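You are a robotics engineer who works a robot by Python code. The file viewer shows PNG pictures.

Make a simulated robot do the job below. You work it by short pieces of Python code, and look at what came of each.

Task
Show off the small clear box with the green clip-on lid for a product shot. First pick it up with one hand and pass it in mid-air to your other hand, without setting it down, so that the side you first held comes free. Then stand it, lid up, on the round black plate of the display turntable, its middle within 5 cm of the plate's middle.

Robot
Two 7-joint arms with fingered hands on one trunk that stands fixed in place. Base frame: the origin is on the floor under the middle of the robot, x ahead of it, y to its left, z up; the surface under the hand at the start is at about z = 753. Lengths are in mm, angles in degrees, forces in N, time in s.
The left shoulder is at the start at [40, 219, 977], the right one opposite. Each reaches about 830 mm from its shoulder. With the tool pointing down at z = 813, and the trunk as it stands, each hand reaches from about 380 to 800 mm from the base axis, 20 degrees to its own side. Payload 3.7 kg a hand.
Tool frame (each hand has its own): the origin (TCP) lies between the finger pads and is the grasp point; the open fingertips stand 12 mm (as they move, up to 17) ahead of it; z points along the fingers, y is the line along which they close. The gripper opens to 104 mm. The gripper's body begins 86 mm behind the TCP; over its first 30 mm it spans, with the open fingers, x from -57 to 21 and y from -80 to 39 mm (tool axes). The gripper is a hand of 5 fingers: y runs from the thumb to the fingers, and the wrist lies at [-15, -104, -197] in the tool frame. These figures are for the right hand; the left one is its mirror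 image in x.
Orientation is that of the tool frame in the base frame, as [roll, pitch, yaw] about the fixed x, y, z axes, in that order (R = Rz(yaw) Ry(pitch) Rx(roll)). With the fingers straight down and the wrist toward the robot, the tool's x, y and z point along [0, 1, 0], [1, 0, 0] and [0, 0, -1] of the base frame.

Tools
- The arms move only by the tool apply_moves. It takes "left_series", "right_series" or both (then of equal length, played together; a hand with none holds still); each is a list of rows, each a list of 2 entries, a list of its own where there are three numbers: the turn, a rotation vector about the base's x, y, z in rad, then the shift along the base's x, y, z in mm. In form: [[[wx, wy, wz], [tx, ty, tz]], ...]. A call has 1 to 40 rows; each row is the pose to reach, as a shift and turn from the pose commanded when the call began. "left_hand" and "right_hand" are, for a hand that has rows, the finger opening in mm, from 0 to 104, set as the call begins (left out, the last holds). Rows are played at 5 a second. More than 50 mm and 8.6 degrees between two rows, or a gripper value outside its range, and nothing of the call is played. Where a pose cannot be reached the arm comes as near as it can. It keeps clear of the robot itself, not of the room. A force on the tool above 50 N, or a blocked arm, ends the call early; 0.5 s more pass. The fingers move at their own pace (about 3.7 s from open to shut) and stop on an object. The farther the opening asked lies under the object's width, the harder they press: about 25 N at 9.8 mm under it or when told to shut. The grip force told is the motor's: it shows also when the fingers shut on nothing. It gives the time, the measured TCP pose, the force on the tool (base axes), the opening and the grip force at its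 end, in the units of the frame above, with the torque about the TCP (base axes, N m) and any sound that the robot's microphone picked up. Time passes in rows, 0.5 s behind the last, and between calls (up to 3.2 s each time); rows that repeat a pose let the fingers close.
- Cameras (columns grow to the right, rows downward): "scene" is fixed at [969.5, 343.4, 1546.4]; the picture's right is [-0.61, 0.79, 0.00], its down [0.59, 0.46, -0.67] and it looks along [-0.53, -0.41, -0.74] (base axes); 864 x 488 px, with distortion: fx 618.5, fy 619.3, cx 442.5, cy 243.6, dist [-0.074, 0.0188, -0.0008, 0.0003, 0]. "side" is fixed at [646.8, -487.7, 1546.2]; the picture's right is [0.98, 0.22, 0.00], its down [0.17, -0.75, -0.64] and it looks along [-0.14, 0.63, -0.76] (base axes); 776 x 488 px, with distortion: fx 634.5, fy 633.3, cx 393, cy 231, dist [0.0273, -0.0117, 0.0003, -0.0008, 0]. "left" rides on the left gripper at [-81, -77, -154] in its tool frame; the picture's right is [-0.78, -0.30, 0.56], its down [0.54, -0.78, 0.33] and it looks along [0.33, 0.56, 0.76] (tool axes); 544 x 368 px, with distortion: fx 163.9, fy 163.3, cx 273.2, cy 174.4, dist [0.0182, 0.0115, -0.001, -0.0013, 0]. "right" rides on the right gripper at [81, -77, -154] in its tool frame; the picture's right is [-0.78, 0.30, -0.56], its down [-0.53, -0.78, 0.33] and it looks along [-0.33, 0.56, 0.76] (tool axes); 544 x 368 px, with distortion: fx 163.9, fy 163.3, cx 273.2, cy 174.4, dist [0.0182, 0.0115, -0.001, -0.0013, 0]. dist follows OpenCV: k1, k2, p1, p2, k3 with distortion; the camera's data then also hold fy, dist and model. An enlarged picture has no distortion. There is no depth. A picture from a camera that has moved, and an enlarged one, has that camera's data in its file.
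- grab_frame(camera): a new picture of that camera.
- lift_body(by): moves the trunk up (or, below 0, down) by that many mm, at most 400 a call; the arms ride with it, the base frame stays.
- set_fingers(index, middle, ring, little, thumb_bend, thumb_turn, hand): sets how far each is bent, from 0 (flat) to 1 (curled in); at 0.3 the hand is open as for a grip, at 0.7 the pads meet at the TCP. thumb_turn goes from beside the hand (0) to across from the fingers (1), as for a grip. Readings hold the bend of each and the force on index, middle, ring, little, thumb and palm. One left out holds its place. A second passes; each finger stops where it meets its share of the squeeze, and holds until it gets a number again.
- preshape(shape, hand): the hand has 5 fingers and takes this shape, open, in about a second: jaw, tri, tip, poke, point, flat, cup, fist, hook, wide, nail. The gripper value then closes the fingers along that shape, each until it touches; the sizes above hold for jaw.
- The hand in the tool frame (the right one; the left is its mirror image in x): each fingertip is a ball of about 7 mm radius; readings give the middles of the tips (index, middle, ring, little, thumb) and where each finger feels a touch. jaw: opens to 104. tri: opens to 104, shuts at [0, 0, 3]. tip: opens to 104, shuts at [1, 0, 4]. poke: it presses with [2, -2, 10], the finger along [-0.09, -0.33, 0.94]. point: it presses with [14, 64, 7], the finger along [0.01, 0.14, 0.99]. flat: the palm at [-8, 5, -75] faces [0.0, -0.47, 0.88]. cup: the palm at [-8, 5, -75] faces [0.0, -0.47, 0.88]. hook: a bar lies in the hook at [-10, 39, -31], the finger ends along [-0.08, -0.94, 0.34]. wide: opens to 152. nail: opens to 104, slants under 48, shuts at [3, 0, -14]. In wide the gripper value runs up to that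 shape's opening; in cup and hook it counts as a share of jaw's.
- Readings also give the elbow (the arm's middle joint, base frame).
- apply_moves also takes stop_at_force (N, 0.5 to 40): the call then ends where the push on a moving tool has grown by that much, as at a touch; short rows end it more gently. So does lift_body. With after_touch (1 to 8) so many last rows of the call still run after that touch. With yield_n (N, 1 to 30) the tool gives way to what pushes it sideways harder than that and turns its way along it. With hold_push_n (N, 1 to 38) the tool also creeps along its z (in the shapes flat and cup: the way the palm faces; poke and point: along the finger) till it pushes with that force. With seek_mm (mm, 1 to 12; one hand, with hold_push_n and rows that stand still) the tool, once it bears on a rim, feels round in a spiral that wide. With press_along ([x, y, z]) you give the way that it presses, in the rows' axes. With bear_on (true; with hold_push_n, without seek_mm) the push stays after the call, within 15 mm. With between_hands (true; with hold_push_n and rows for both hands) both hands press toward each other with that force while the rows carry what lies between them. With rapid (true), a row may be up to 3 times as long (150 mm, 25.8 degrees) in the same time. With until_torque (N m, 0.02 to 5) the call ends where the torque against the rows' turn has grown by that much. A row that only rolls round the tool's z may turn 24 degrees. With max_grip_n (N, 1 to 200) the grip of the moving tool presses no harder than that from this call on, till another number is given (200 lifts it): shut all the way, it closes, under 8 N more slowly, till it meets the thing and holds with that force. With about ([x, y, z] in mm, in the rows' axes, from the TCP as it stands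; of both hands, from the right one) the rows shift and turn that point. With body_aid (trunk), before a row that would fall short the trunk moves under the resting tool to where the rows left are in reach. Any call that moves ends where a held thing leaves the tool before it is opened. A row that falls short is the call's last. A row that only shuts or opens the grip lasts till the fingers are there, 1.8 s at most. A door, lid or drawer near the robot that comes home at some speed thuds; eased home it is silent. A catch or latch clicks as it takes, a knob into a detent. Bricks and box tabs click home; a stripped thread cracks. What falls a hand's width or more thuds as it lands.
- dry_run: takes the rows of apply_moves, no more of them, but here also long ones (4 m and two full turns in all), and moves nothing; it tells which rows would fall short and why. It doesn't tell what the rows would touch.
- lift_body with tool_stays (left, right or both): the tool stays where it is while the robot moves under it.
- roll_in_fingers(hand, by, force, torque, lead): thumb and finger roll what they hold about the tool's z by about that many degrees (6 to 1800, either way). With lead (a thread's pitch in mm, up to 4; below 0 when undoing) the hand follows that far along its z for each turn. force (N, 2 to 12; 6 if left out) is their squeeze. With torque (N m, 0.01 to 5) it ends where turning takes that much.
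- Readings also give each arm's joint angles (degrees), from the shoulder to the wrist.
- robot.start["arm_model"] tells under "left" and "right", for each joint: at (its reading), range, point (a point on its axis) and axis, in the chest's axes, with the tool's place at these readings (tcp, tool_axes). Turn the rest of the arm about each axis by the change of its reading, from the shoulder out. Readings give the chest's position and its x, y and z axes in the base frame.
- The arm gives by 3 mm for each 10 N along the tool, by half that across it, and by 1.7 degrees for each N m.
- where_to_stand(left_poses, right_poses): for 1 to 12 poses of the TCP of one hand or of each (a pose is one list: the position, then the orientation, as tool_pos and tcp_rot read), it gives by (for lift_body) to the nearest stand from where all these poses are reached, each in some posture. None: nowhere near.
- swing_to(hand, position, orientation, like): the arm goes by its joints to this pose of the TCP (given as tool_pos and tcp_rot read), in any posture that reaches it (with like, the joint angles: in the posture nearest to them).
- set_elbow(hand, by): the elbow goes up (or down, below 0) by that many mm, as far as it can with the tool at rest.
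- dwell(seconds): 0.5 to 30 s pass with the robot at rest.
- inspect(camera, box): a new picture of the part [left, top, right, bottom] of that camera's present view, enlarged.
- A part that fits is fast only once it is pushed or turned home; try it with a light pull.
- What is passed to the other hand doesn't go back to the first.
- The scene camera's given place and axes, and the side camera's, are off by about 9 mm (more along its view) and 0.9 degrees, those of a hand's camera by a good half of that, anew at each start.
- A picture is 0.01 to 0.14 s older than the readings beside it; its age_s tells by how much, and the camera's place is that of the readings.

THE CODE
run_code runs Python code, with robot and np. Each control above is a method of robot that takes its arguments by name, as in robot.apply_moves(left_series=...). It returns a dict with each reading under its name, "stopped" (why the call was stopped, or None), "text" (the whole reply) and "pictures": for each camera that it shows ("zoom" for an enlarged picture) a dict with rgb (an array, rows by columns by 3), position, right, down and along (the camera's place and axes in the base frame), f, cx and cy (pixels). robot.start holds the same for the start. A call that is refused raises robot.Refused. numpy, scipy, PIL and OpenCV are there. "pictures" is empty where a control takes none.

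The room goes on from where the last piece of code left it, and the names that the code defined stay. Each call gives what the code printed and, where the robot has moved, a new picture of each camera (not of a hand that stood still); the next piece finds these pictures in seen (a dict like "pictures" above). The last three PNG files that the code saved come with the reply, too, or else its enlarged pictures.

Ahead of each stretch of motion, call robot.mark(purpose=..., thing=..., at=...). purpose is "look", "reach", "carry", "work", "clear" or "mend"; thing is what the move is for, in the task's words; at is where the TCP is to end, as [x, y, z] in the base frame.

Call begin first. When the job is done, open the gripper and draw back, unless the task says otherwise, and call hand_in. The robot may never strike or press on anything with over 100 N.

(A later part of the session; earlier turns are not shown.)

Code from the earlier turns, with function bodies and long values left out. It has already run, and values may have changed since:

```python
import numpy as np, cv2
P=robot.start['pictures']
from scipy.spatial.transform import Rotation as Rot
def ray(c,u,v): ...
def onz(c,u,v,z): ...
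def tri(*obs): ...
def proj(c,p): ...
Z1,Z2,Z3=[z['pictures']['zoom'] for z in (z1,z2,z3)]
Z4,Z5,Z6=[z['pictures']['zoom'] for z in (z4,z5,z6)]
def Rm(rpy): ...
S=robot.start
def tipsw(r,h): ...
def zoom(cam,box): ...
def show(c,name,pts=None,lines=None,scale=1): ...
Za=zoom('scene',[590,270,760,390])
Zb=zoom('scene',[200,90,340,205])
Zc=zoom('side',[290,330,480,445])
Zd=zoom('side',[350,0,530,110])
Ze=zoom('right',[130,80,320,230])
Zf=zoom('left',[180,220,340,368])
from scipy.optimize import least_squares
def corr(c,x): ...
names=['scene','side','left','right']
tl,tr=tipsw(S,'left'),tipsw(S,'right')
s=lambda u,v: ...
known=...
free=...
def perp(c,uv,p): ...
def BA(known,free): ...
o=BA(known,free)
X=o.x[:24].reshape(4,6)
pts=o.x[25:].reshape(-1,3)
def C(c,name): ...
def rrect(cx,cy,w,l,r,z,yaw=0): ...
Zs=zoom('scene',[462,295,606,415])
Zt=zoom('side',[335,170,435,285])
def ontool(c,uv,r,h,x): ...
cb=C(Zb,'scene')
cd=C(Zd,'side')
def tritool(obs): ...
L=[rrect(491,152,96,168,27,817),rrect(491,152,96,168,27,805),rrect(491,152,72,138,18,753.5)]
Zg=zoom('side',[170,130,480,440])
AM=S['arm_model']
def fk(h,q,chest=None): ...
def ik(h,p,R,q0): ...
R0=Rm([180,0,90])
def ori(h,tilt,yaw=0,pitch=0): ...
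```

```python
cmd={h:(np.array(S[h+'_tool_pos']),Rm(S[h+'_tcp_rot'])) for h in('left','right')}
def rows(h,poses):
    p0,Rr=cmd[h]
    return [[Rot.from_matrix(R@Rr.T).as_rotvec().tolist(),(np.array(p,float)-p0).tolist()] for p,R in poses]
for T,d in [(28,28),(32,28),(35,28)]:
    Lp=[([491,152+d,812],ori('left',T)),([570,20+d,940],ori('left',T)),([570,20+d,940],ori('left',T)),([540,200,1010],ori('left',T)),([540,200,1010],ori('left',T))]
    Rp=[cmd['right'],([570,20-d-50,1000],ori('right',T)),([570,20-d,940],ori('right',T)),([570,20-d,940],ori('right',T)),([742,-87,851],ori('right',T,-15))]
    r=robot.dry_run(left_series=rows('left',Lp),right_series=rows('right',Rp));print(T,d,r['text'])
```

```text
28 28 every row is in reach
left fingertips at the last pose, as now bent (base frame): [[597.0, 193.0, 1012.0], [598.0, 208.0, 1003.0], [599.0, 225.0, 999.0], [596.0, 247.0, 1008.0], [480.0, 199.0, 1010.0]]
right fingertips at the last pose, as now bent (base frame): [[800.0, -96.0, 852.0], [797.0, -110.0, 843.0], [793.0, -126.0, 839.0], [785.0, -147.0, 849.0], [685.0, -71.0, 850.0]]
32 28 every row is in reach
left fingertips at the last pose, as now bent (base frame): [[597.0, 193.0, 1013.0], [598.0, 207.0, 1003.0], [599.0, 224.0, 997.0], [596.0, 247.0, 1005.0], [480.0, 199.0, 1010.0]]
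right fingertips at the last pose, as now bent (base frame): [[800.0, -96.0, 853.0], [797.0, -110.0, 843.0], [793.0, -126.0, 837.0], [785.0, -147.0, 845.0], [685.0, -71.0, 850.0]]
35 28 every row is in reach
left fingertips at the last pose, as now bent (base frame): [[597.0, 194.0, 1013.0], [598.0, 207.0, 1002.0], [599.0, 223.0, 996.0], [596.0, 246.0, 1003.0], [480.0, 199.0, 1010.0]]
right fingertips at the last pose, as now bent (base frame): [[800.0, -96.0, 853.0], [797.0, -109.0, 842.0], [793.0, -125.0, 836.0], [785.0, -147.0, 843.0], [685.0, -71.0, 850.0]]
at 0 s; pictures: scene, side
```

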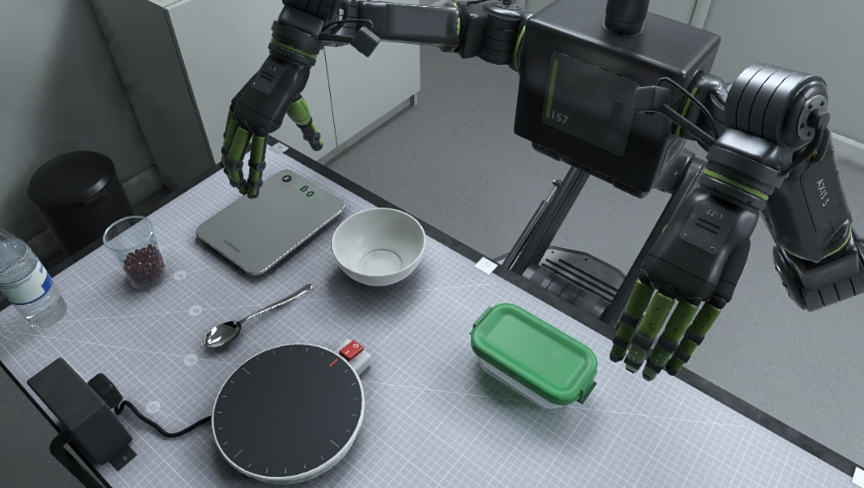

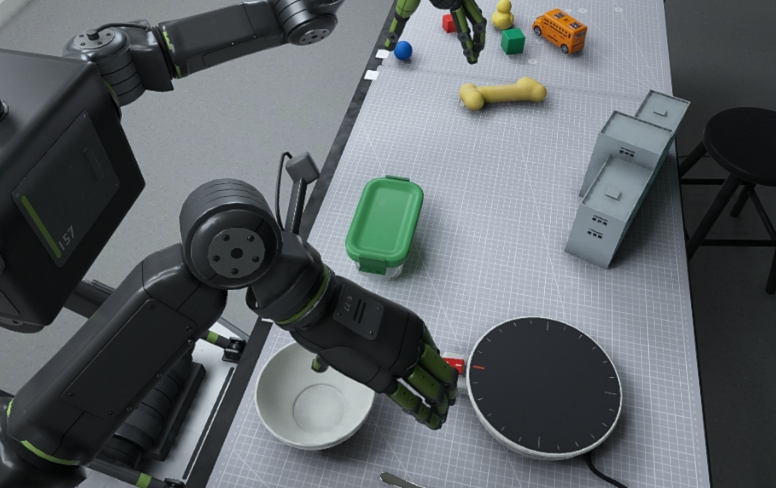

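```python
for T,d in [(10,28),(18,28),(22,28),(25,28),(30,20),(30,12)]:
    Lp=[([570,20+d,940],ori('left',T)),([570,20+d,940],ori('left',T))]
    Rp=[([570,20-d-70,1000],ori('right',T)),([570,20-d,940],ori('right',T))]
    r=robot.dry_run(left_series=rows('left',Lp),right_series=rows('right',Rp));print(T,d,r['text'].split('\n')[:-2])
cg=C(Zg,'side'); Zh=zoom('scene',[290,0,434,81]); show(C(Zh,'scene'),'a.png',pts=C(P['right'],'right')['position'])
show(cg,'b.png',pts=C(P['right'],'right')['position'])
```

```text
10 28 ['every row is in reach']
18 28 ['every row is in reach']
22 28 ['every row is in reach']
25 28 ['every row is in reach']
30 20 ['every row is in reach']
30 12 ['every row is in reach']
at 0 s; pictures: scene, side, a.png, b.png
```

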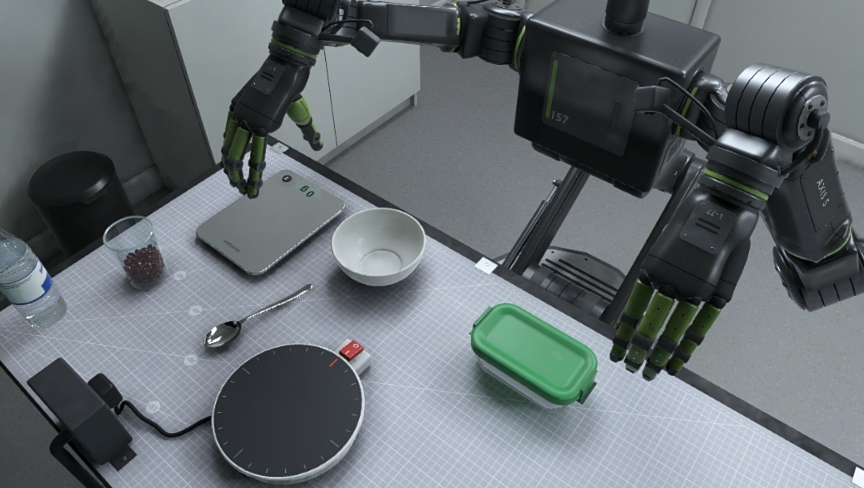

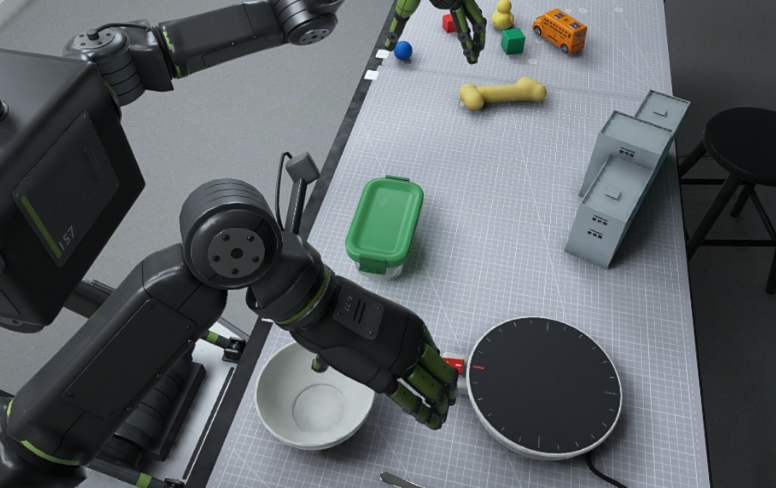

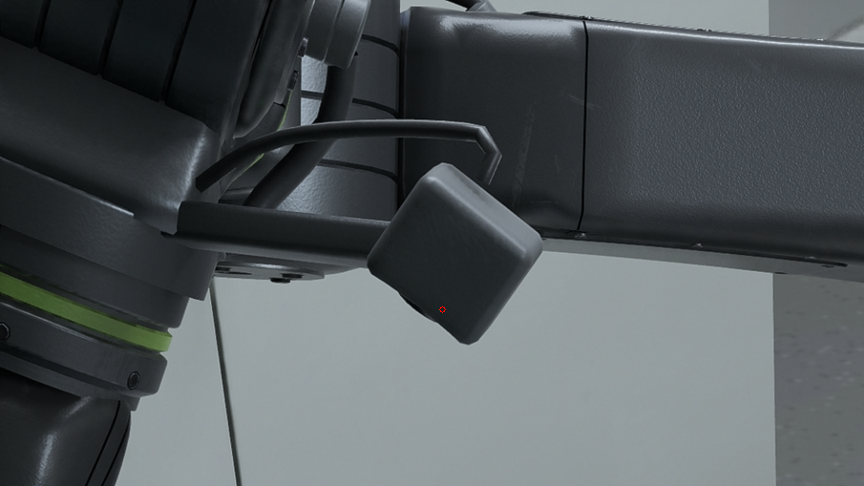

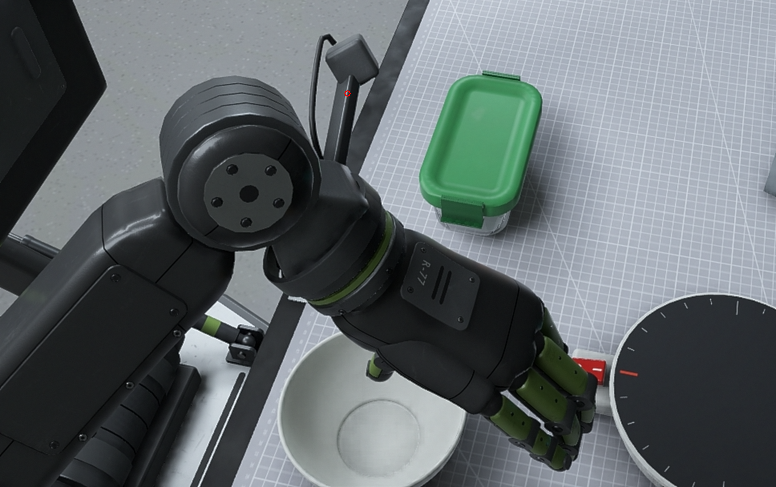

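```python
from math import comb
def path(h,ctrl,R1=None,n=10,rot=(0,1),ease=True):
    p0,Ra=cmd[h];R1=Ra if R1 is None else R1
    Pn=np.array([p0]+[np.array(c,float) for c in ctrl]);m=len(Pn)-1
    w=Rot.from_matrix(R1@Ra.T).as_rotvec();out=[]
    tt=np.linspace(0,1,400);B=sum(comb(m,k)*(tt**k*(1-tt)**(m-k))[:,None]*Pn[k] for k in range(m+1))
    sl=np.r_[0,np.cumsum(np.linalg.norm(np.diff(B,axis=0),axis=1)+1e-9)];sl/=sl[-1]
    for i in range(1,n+1):
        u=i/n
        if ease:u=.3*u+.7*(3*u*u-2*u**3)
        p=np.array([np.interp(u,sl,B[:,k]) for k in range(3)])
        a=np.clip((u-rot[0])/(rot[1]-rot[0]),0,1)
        out.append((p,Rot.from_rotvec(w*a).as_matrix()@Ra))
    return out
def go(left=None,right=None,**kw):
    global last
    if left: kw['left_series']=rows('left',left)
    if right: kw['right_series']=rows('right',right)
    last=r=robot.apply_moves(**kw)
    for h,pp in(('left',left),('right',right)):
        if pp: cmd[h]=(np.array(pp[-1][0],float),pp[-1][1]) if not r['stopped'] else (np.array(r[h+'_tool_pos']),Rm(r[h+'_tcp_rot']))
    print(r['text']);return r
BOX='small clear box with the green clip-on lid'
GL=np.array([490.7,180,812.5]);RL=ori('left',30)
robot.mark(purpose='reach',thing=BOX,at=GL.tolist())
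r=robot.preshape(shape='wide',hand='left');print(r['left_gripper_width'],r['left_fingertips'])
pre=GL+[0,16,45]
r=go(left=path('left',[pre+[0,25,70],pre],RL,n=9,rot=(0,.9)),left_hand=124)
```

```text
149.3 [[-6.5, 81.6, -13.0], [11.2, 81.9, -11.7], [27.9, 79.6, -13.3], [45.0, 75.2, -33.9], [-0.3, -82.1, -14.8]]
time: 3.7
left_tool_pos: [489.5, 196.1, 857.9]
left_tcp_rot: [-180.0, 30.0, 90.1]
left_ft_force: [-0.5, -0.5, 0.4]
left_wrist_torque: [0.01, 0.0, -0.02]
left_gripper_width: 124.0
left_grip_force: 0.0
left_shape: wide
left_bend: [0.25, 0.25, 0.23, 0.17, 0.0, 0.99]
left_finger forces: [0.0, 0.1, 0.0, 0.0, 0.0, 0.0]
left_fingertips: [[-5.6, 68.8, -3.3], [10.9, 68.9, -2.2], [27.3, 70.4, -6.5], [43.1, 67.0, -25.4], [0.6, -68.5, -3.6]]
left_joint angles: [51.4, 56.5, -31.3, 116.2, 71.4, -75.2, 55.3]
left_elbow: [193.3, 475.7, 879.3]
right_tool_pos: [569.9, -209.0, 1004.7]
right_tcp_rot: [-179.8, 0.0, 90.0]
right_ft_force: [-0.2, -0.6, 0.2]
right_wrist_torque: [0.03, -0.01, -0.02]
right_gripper_width: 103.8
right_grip_force: 0.0
right_shape: jaw
right_bend: [0.3, 0.3, 0.3, 0.3, 0.3, 0.97]
right_finger forces: [0.0, 0.0, 0.0, 0.0, 0.1, 0.0]
right_fingertips: [[5.1, 58.2, 3.4], [-11.3, 59.0, 4.1], [-28.1, 58.4, 0.3], [-42.0, 56.8, -19.8], [0.0, -58.9, 2.4]]
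right_joint angles: [104.0, 38.3, -67.7, 83.6, -108.7, 95.2, -139.1]
right_elbow: [289.7, -401.9, 1045.3]
left joints allow a turn about the tool's z of: [190.0, -160.0]
trunk travel left (down, up): [-214.0, 257.0]
chest position: [1.7, 1.0, 976.0]
chest axes: [[1.0, 0.0, -0.0015], [0.0, 1.0, -0.0004], [0.0015, 0.0004, 1.0]]
at 4 s; pictures: scene, left, side
```

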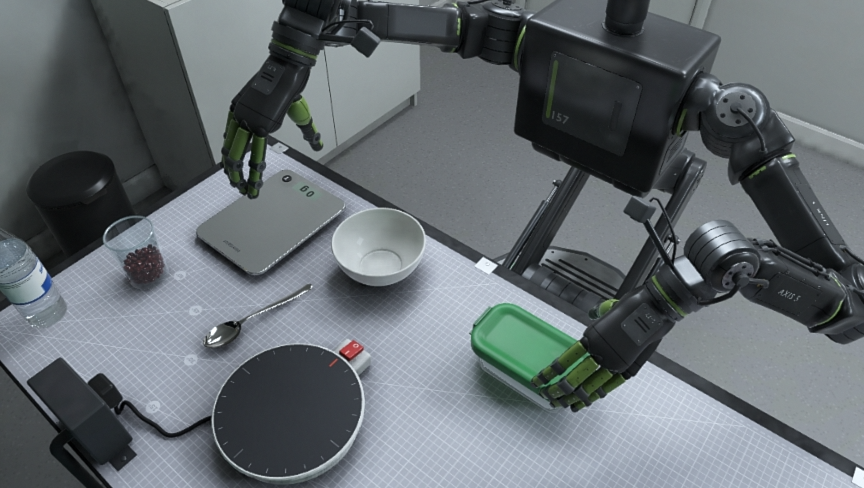

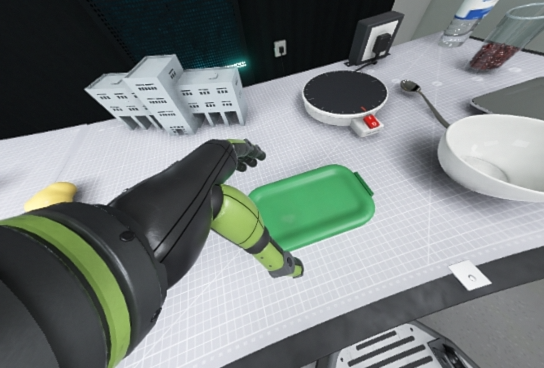

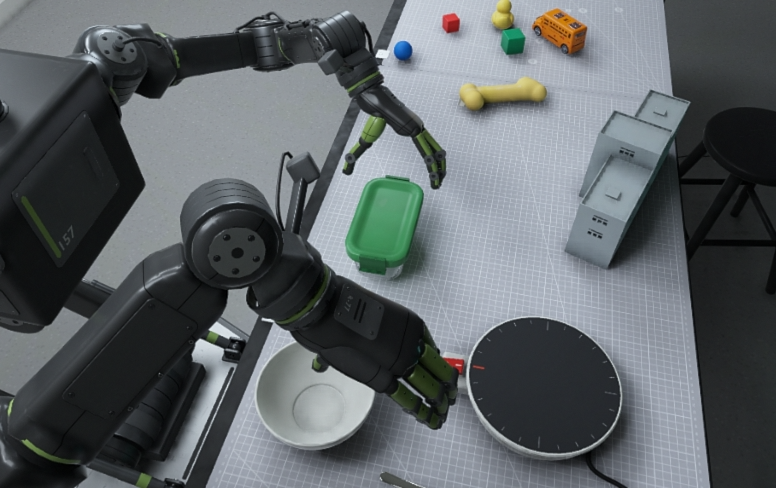

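```python
def CH(c,h):
    c0=P[h];c1=C(c0,h)
    M=lambda c:np.c_[c['right'],c['down'],c['along']]
    dR=np.linalg.inv(M(c0))@M(c1);dp=np.linalg.inv(M(c0))@(c1['position']-c0['position'])
    d=dict(c);N=M(c)@dR;d['position']=c['position']+M(c)@dp;d['right'],d['down'],d['along']=N.T
    return d
L=[rrect(490.7,152,96,168,27,818),rrect(490.7,152,96,168,27,805)]
pp=np.r_[tipsw(last,'left'),pts[3:7],pts[9:13]]
Y1=zoom('left',[220,130,400,290]);Y2=zoom('side',[325,130,465,285]);Y3=zoom('scene',[462,295,640,420])
show(CH(Y1,'left'),'a.png',pp,L,2);show(C(Y2,'side'),'b.png',pp,L,1.5);show(C(Y3,'scene'),'c.png',pp,L,1.3)
```

```text
at 4 s; pictures: a.png, b.png, c.png
```

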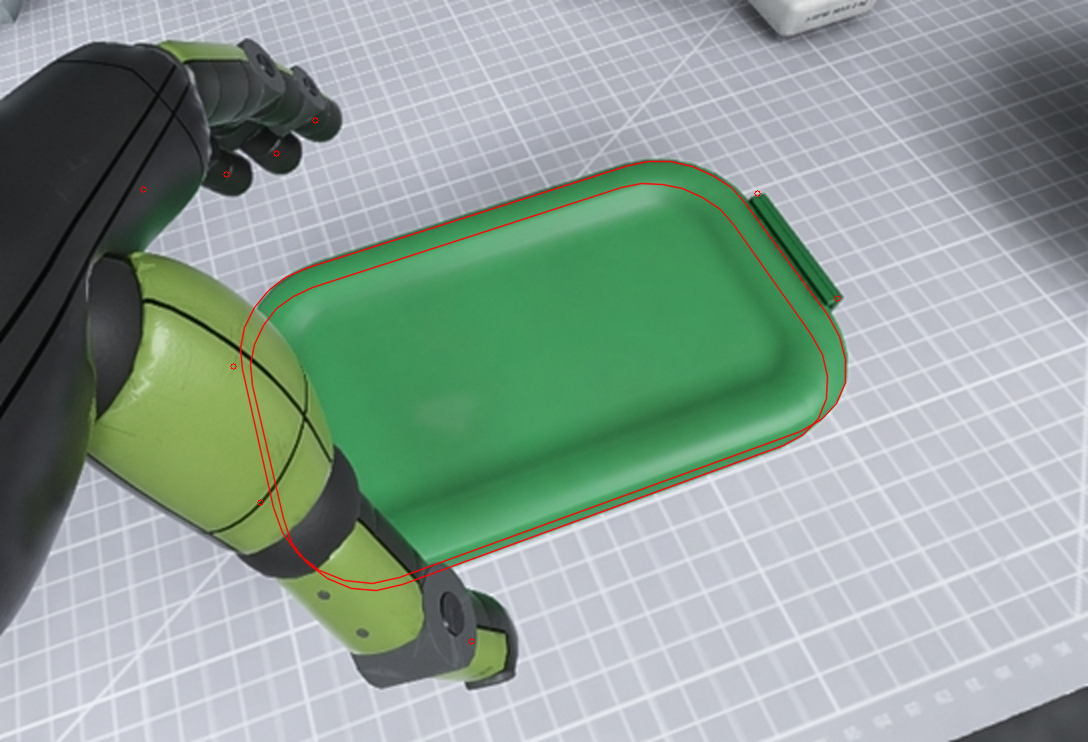

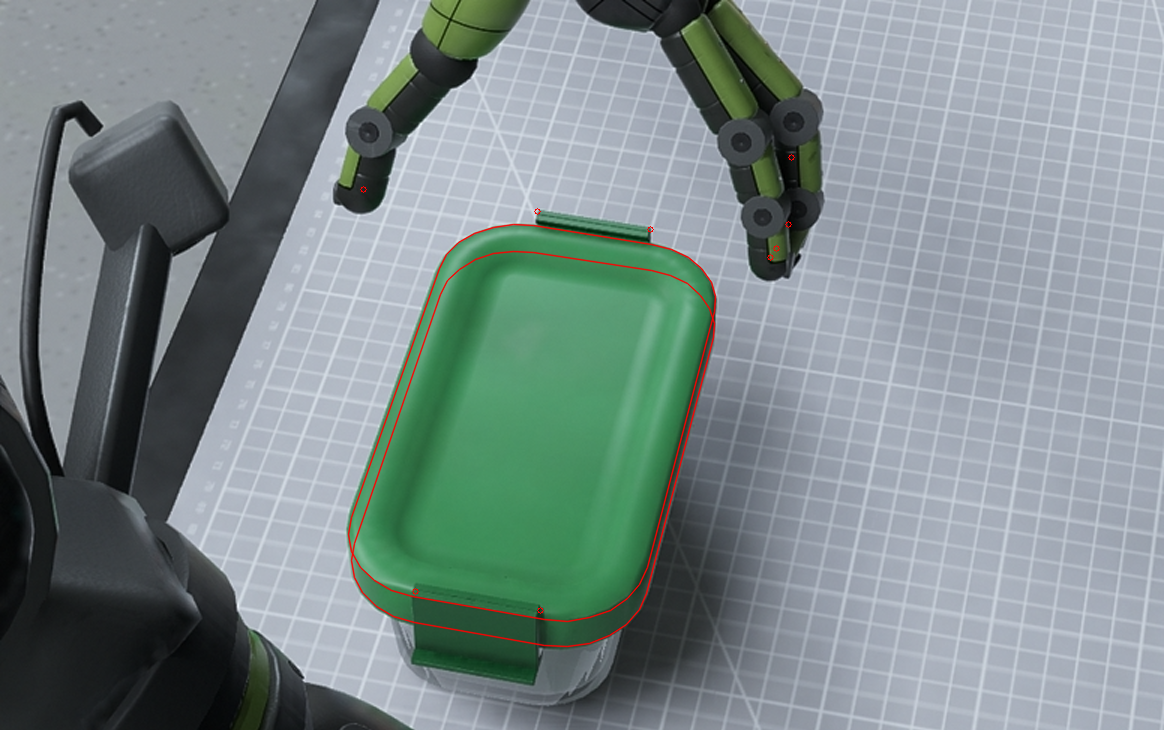

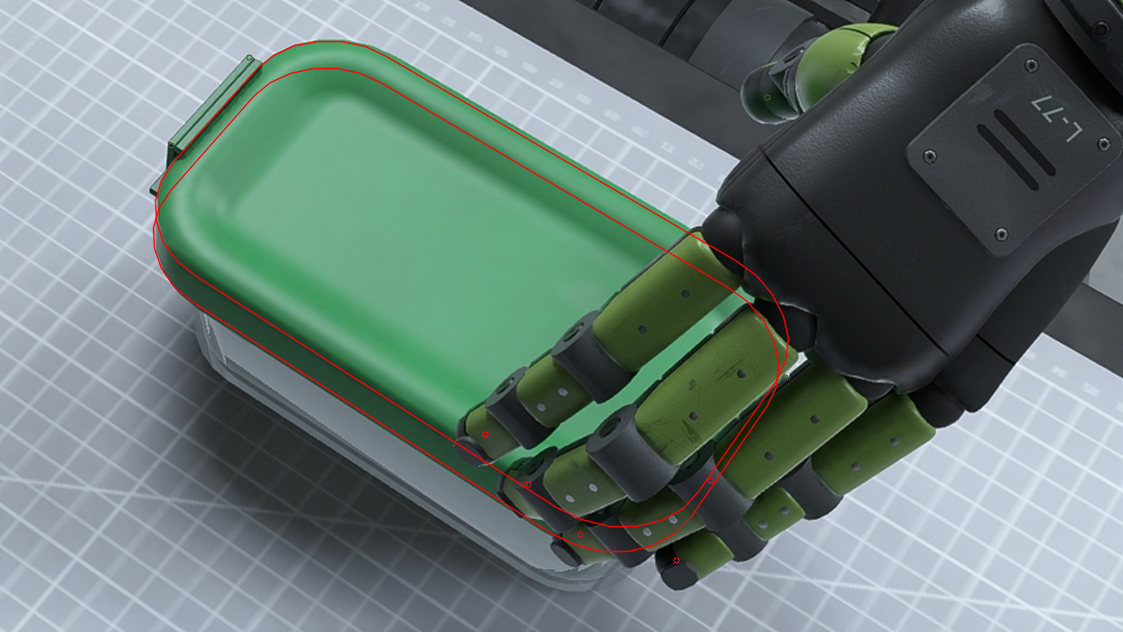

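```python
GL=np.array([491.3,179,811.0])
robot.mark(purpose='reach',thing=BOX,at=GL.tolist())
r=go(left=path('left',[GL],n=4),left_hand=116)
if not r['stopped']:
    r=go(left=[cmd['left']],left_hand=84)
Y1=zoom('left',[200,110,420,290]);Y2=zoom('side',[325,130,465,285]);Y3=zoom('scene',[462,295,640,420])
show(CH(Y1,'left'),'a.png',None,L,2);show(C(Y2,'side'),'b.png',None,L,1.5);show(C(Y3,'scene'),'c.png',None,L,1.3)
```

```text
time: 5.0
left_tool_pos: [492.2, 181.2, 813.3]
left_tcp_rot: [179.9, 30.2, 89.9]
left_ft_force: [-0.3, -0.4, 0.6]
left_wrist_torque: [-0.02, -0.03, 0.01]
left_gripper_width: 117.3
left_grip_force: 0.0
left_shape: wide
left_bend: [0.25, 0.27, 0.26, 0.24, 0.08, 0.97]
left_finger forces: [0.0, 0.1, 0.0, 0.1, 0.0, 0.1]
left_fingertips: [[-5.3, 66.9, -1.8], [11.1, 66.1, 0.4], [27.7, 66.0, -3.1], [42.8, 63.6, -22.6], [-0.2, -65.4, -2.0]]
left_joint angles: [45.8, 55.0, -33.7, 117.0, 65.2, -70.1, 56.3]
left_elbow: [189.6, 471.5, 857.3]
right_tool_pos: [570.9, -208.9, 1004.8]
right_tcp_rot: [-179.8, 0.0, 90.0]
right_ft_force: [0.8, -0.7, -0.3]
right_wrist_torque: [0.0, 0.01, -0.01]
right_gripper_width: 103.8
right_grip_force: 0.0
right_shape: jaw
right_bend: [0.3, 0.3, 0.3, 0.3, 0.3, 0.97]
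right_finger forces: [0.0, 0.0, 0.1, 0.0, 0.0, 0.0]
right_fingertips: [[5.1, 58.2, 3.4], [-11.3, 59.0, 4.1], [-28.1, 58.4, 0.3], [-42.0, 56.8, -19.8], [0.0, -58.9, 2.4]]
right_joint angles: [103.9, 38.3, -67.7, 83.5, -108.7, 95.2, -139.2]
right_elbow: [289.7, -401.9, 1045.3]
left joints allow a turn about the tool's z of: [200.0, -160.0]
trunk travel left (down, up): [-214.0, 257.0]
chest position: [0.8, 0.9, 975.6]
chest axes: [[1.0, 0.0, -0.0016], [0.0, 1.0, -0.0004], [0.0016, 0.0004, 1.0]]
time: 6.5
left_tool_pos: [492.7, 181.7, 813.7]
left_tcp_rot: [180.0, 30.1, 90.0]
left_ft_force: [-0.5, 0.3, 1.0]
left_mean force: [-0.38, 0.25, 0.16]
left_wrist_torque: [0.03, 0.01, 0.02]
left_gripper_width: 86.9
left_grip_force: 10.2
left_shape: wide
left_bend: [0.37, 0.36, 0.41, 0.42, 0.36, 0.97]
left_finger forces: [9.6, 4.2, 0.1, 0.0, 14.8, 0.0]
left_fingertips: [[-5.8, 51.7, 4.0], [10.9, 51.5, 3.8], [26.7, 44.9, 0.7], [42.2, 44.6, -12.3], [-1.3, -57.7, 0.8]]
left_touch: [[-5.9, 45.8, 2.2], [11.4, 45.9, 4.3], -, -, [-0.6, -52.0, -7.4]]
left_joint angles: [46.1, 54.8, -33.7, 116.8, 65.4, -70.4, 56.2]
left_elbow: [192.0, 472.8, 858.8]
right_tool_pos: [570.4, -209.2, 1005.3]
right_tcp_rot: [-179.9, 0.0, 89.9]
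right_ft_force: [0.1, 0.1, -0.6]
right_mean force: [0.1, -0.06, -0.07]
right_wrist_torque: [-0.02, -0.01, 0.0]
right_gripper_width: 103.8
right_grip_force: 0.1
right_shape: jaw
right_bend: [0.3, 0.3, 0.3, 0.3, 0.3, 0.97]
right_finger forces: [0.0, 0.0, 0.0, 0.0, 0.1, 0.0]
right_fingertips: [[5.1, 58.2, 3.4], [-11.3, 59.0, 4.1], [-28.1, 58.4, 0.3], [-42.0, 56.8, -19.8], [0.0, -58.9, 2.4]]
right_joint angles: [103.9, 38.3, -67.7, 83.5, -108.7, 95.2, -139.1]
right_elbow: [289.7, -401.9, 1045.3]
left joints allow a turn about the tool's z of: [200.0, -160.0]
trunk travel left (down, up): [-214.0, 257.0]
chest position: [0.4, 0.8, 975.7]
chest axes: [[1.0, 0.0, -0.0013], [0.0, 1.0, -0.0003], [0.0013, 0.0003, 1.0]]
at 6 s; pictures: scene, left, side, a.png, b.png, c.png
```

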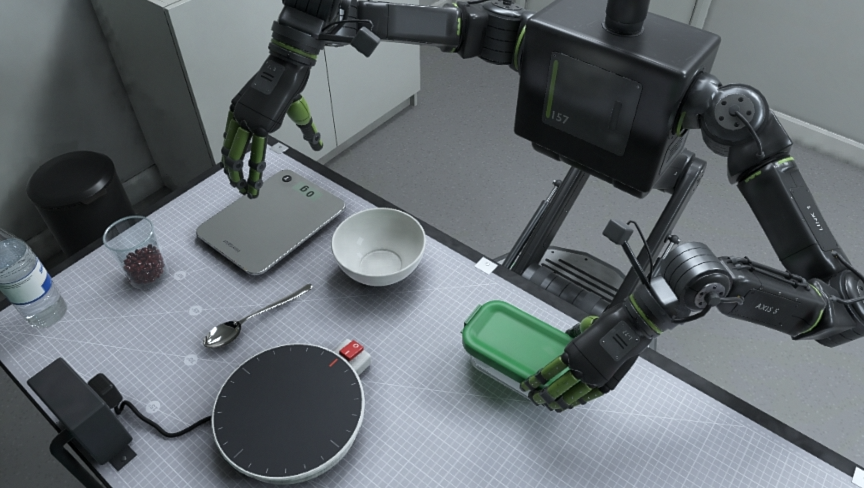

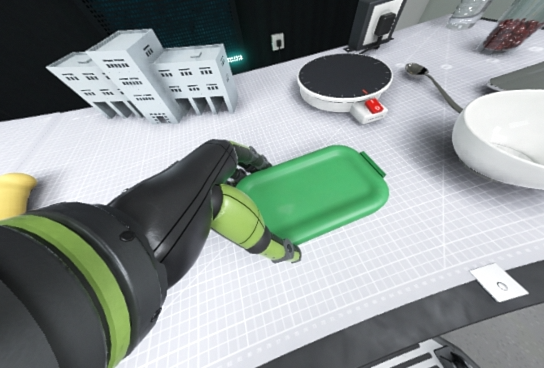

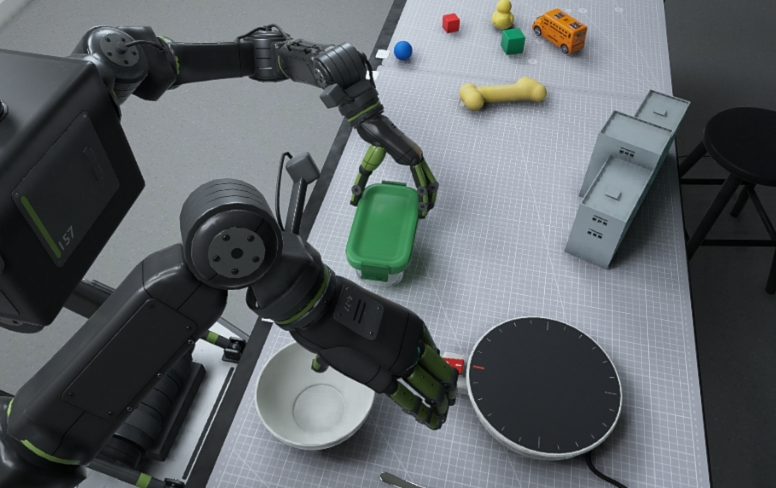

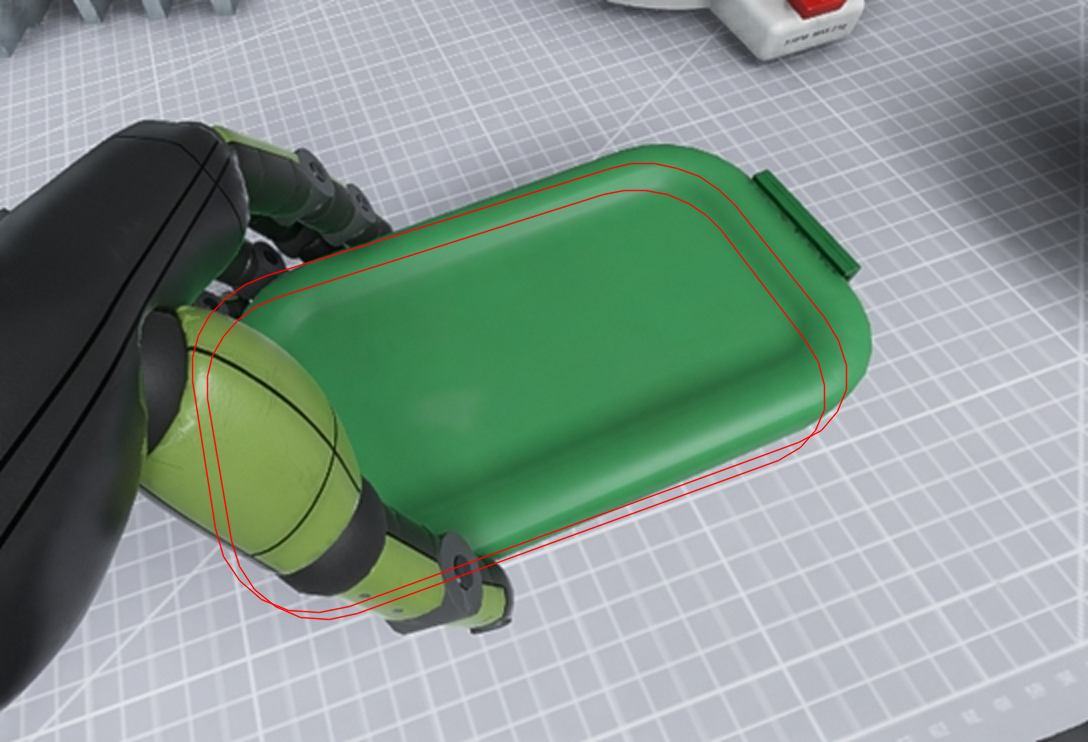

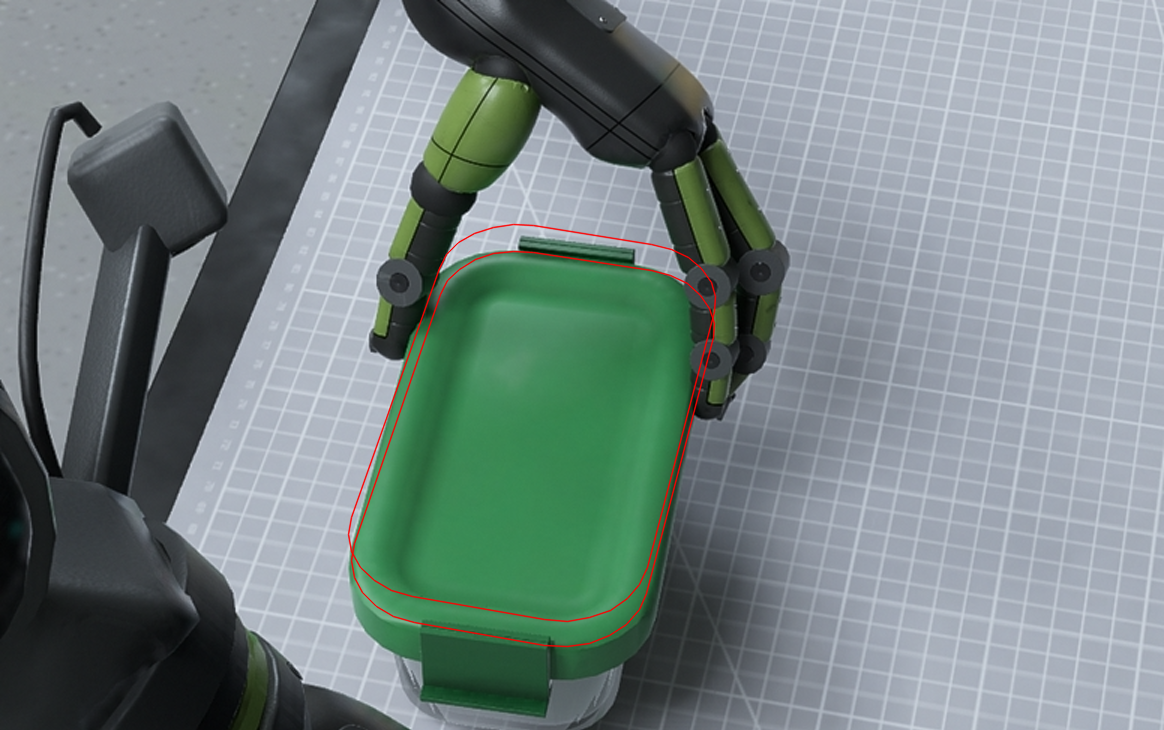

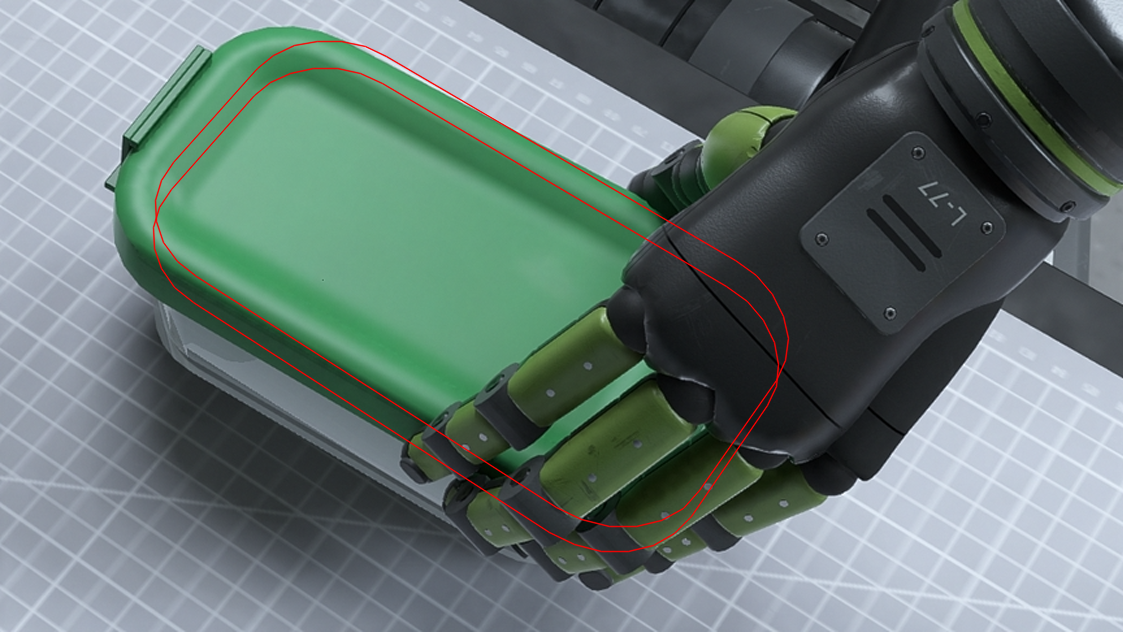

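```python
sc=lambda k,u,v:((u+.5)/k-.5,(v+.5)/k-.5)
c1,c2,c3=CH(Y1,'left'),C(Y2,'side'),C(Y3,'scene')
B0=np.array([490.7,152,753.3])
clip=pts[9:13]-B0   # -y+x, -y-x, +y+x, +y-x
def fitbox(obs,x0):
    f=lambda x:np.concatenate([perp(c,uv,Rm(x[3:])@clip[i]+x[:3]) for c,uv,i in obs])
    o=least_squares(f,x0);return o.x,np.abs(o.fun).max()
print(fitbox([(c2,sc(1.5,551,638),0),(c2,sc(1.5,423,623),1),(c2,sc(1.5,634,251),2),(c2,sc(1.5,521,238),3),(c3,sc(1.3,123,136),0),(c3,sc(1.3,203,46),1),(c1,sc(2,765,171),0),(c1,sc(2,857,268),1)],np.r_[B0,0,0,0]))
robot.mark(purpose='reach',thing=BOX,at=GL.tolist())
r=go(left=[cmd['left']],left_hand=72)
Y1=zoom('left',[200,110,420,290]);Y2=zoom('side',[325,130,465,285]);Y3=zoom('scene',[452,295,630,420])
L=[rrect(489,141,96,168,27,818,3),rrect(489,141,96,168,27,805,3)]
show(CH(Y1,'left'),'a.png',None,L,2);show(C(Y2,'side'),'b.png',None,L,1.5);show(C(Y3,'scene'),'c.png',None,L,1.3)
```

```text
(array([492.2, 140. , 752.8,  -0.4,  -0.1,   2.9]), np.float64(1.9728377217712705))
time: 7.2
left_tool_pos: [493.0, 180.8, 816.2]
left_tcp_rot: [179.9, 30.1, 90.0]
left_ft_force: [1.1, 0.3, 4.6]
left_mean force: [0.62, -0.17, 1.92]
left_wrist_torque: [-0.01, 0.1, 0.02]
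left_gripper_width: 94.0
left_grip_force: 24.7
left_shape: wide
left_bend: [0.39, 0.38, 0.44, 0.46, 0.28, 0.98]
left_finger forces: [17.9, 9.0, 1.0, 0.0, 26.4, 0.0]
left_fingertips: [[-6.7, 48.4, 4.1], [10.8, 48.2, 3.7], [27.7, 41.1, -0.2], [40.7, 39.0, -11.1], [-0.2, -60.8, 0.6]]
left_touch: [[-5.7, 44.2, 4.2], [11.6, 44.4, 4.7], [23.0, 38.1, -1.3], -, [0.0, -54.0, -6.5]]
left_joint angles: [46.2, 54.8, -33.7, 116.8, 65.4, -70.5, 56.3]
left_elbow: [192.0, 472.8, 858.8]
right_tool_pos: [570.4, -209.9, 1005.5]
right_tcp_rot: [-179.9, 0.0, 90.0]
right_ft_force: [0.6, 0.0, -0.4]
right_mean force: [-0.25, 0.11, -0.2]
right_wrist_torque: [-0.01, 0.01, 0.0]
right_gripper_width: 103.8
right_grip_force: 0.1
right_shape: jaw
right_bend: [0.3, 0.3, 0.3, 0.3, 0.3, 0.97]
right_finger forces: [0.0, 0.0, 0.0, 0.1, 0.0, 0.0]
right_fingertips: [[5.1, 58.2, 3.4], [-11.3, 59.0, 4.1], [-28.1, 58.4, 0.3], [-42.0, 56.8, -19.8], [0.0, -58.9, 2.4]]
right_joint angles: [104.0, 38.3, -67.7, 83.6, -108.7, 95.2, -139.1]
right_elbow: [289.7, -401.9, 1045.3]
left joints allow a turn about the tool's z of: [200.0, -160.0]
trunk travel left (down, up): [-214.0, 257.0]
chest position: [0.6, 0.7, 975.7]
chest axes: [[1.0, 0.0, -0.0014], [0.0, 1.0, -0.0002], [0.0014, 0.0002, 1.0]]
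at 7 s; pictures: scene, left, side, a.png, b.png, c.png
```

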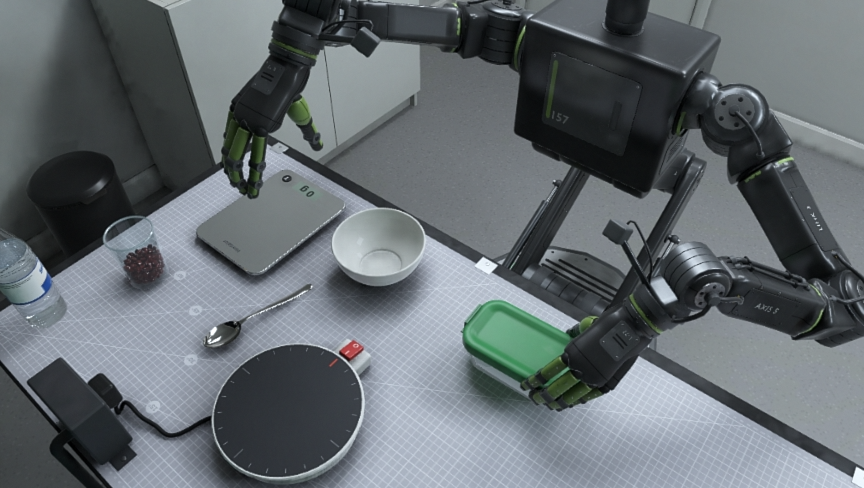

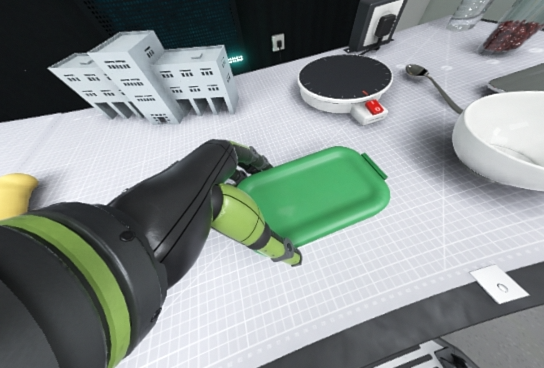

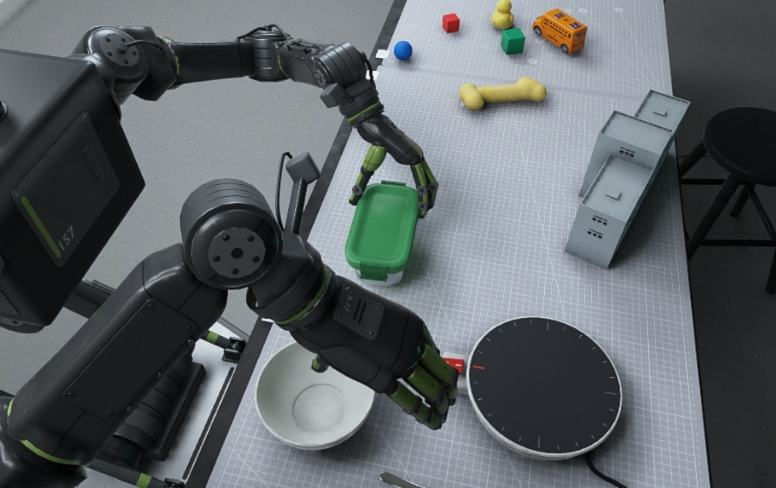

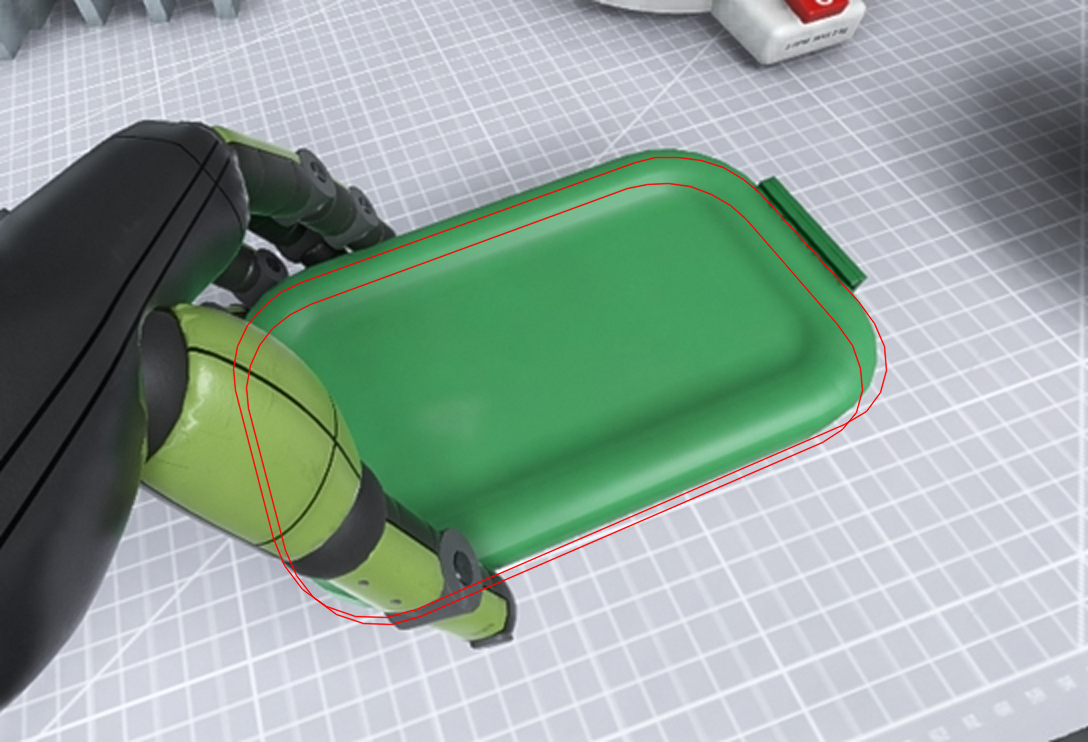

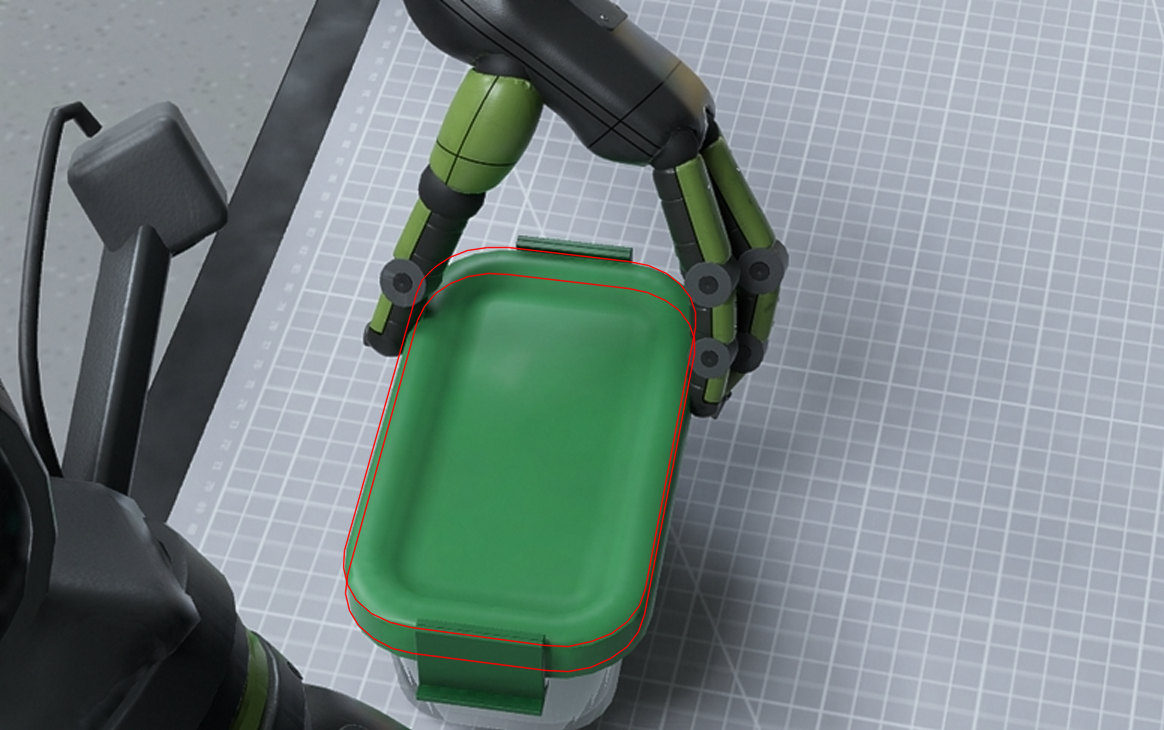

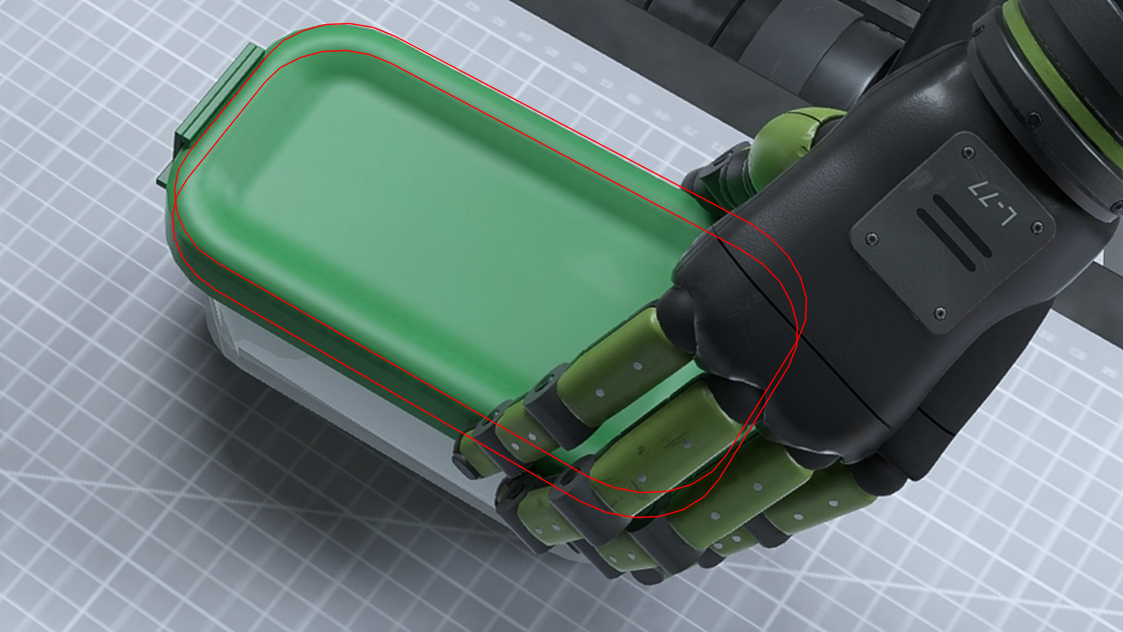

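```python
HL=np.array([570,60,930.])
robot.mark(purpose='carry',thing=BOX,at=HL.tolist())
r=go(left=path('left',[GL+[0,0,15],GL+[3,-3,28]],n=4))
Y1=zoom('left',[200,110,420,290]);Y2=zoom('side',[325,130,465,285]);Y3=zoom('scene',[452,285,630,410])
show(CH(Y1,'left'),'a.png',None,None,2);show(C(Y2,'side'),'b.png',None,None,1.5);show(C(Y3,'scene'),'c.png',None,None,1.3)
```

```text
time: 8.4
left_tool_pos: [493.7, 175.9, 841.5]
left_tcp_rot: [179.9, 30.0, 89.9]
left_ft_force: [-0.2, 0.3, -1.4]
left_wrist_torque: [0.05, 0.01, -0.02]
left_gripper_width: 93.8
left_grip_force: 24.8
left_shape: wide
left_bend: [0.39, 0.39, 0.45, 0.47, 0.34, 0.98]
left_finger forces: [17.5, 9.6, 0.7, 0.0, 26.9, 0.0]
left_fingertips: [[-6.9, 47.6, 3.8], [10.8, 48.2, 3.7], [28.3, 39.8, -0.5], [41.2, 37.6, -10.6], [-0.2, -60.8, 0.6]]
left_touch: [[-5.4, 43.8, 4.2], [10.7, 44.5, 3.7], [22.3, 37.9, -3.0], -, [1.4, -53.9, -5.2]]
left_joint angles: [50.7, 53.3, -33.5, 116.5, 67.0, -74.7, 57.4]
left_elbow: [201.4, 467.4, 863.8]
right_tool_pos: [570.6, -209.8, 1005.5]
right_tcp_rot: [-179.9, 0.0, 90.0]
right_ft_force: [0.7, -0.2, 0.4]
right_wrist_torque: [-0.02, 0.0, 0.0]
right_gripper_width: 103.8
right_grip_force: 0.1
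right_shape: jaw
right_bend: [0.3, 0.3, 0.3, 0.3, 0.3, 0.97]
right_finger forces: [0.1, 0.0, 0.0, 0.0, 0.0, 0.1]
right_fingertips: [[5.1, 58.2, 3.4], [-11.3, 59.0, 4.1], [-28.1, 58.4, 0.3], [-42.0, 56.8, -19.8], [0.0, -58.9, 2.4]]
right_joint angles: [104.0, 38.3, -67.7, 83.6, -108.7, 95.2, -139.1]
right_elbow: [289.7, -401.9, 1045.3]
left joints allow a turn about the tool's z of: [200.0, -160.0]
trunk travel left (down, up): [-214.0, 257.0]
chest position: [0.8, 0.8, 975.7]
chest axes: [[1.0, 0.0, -0.0017], [0.0, 1.0, -0.0003], [0.0017, 0.0003, 1.0]]
at 8 s; pictures: scene, left, side, a.png, b.png, c.png
```

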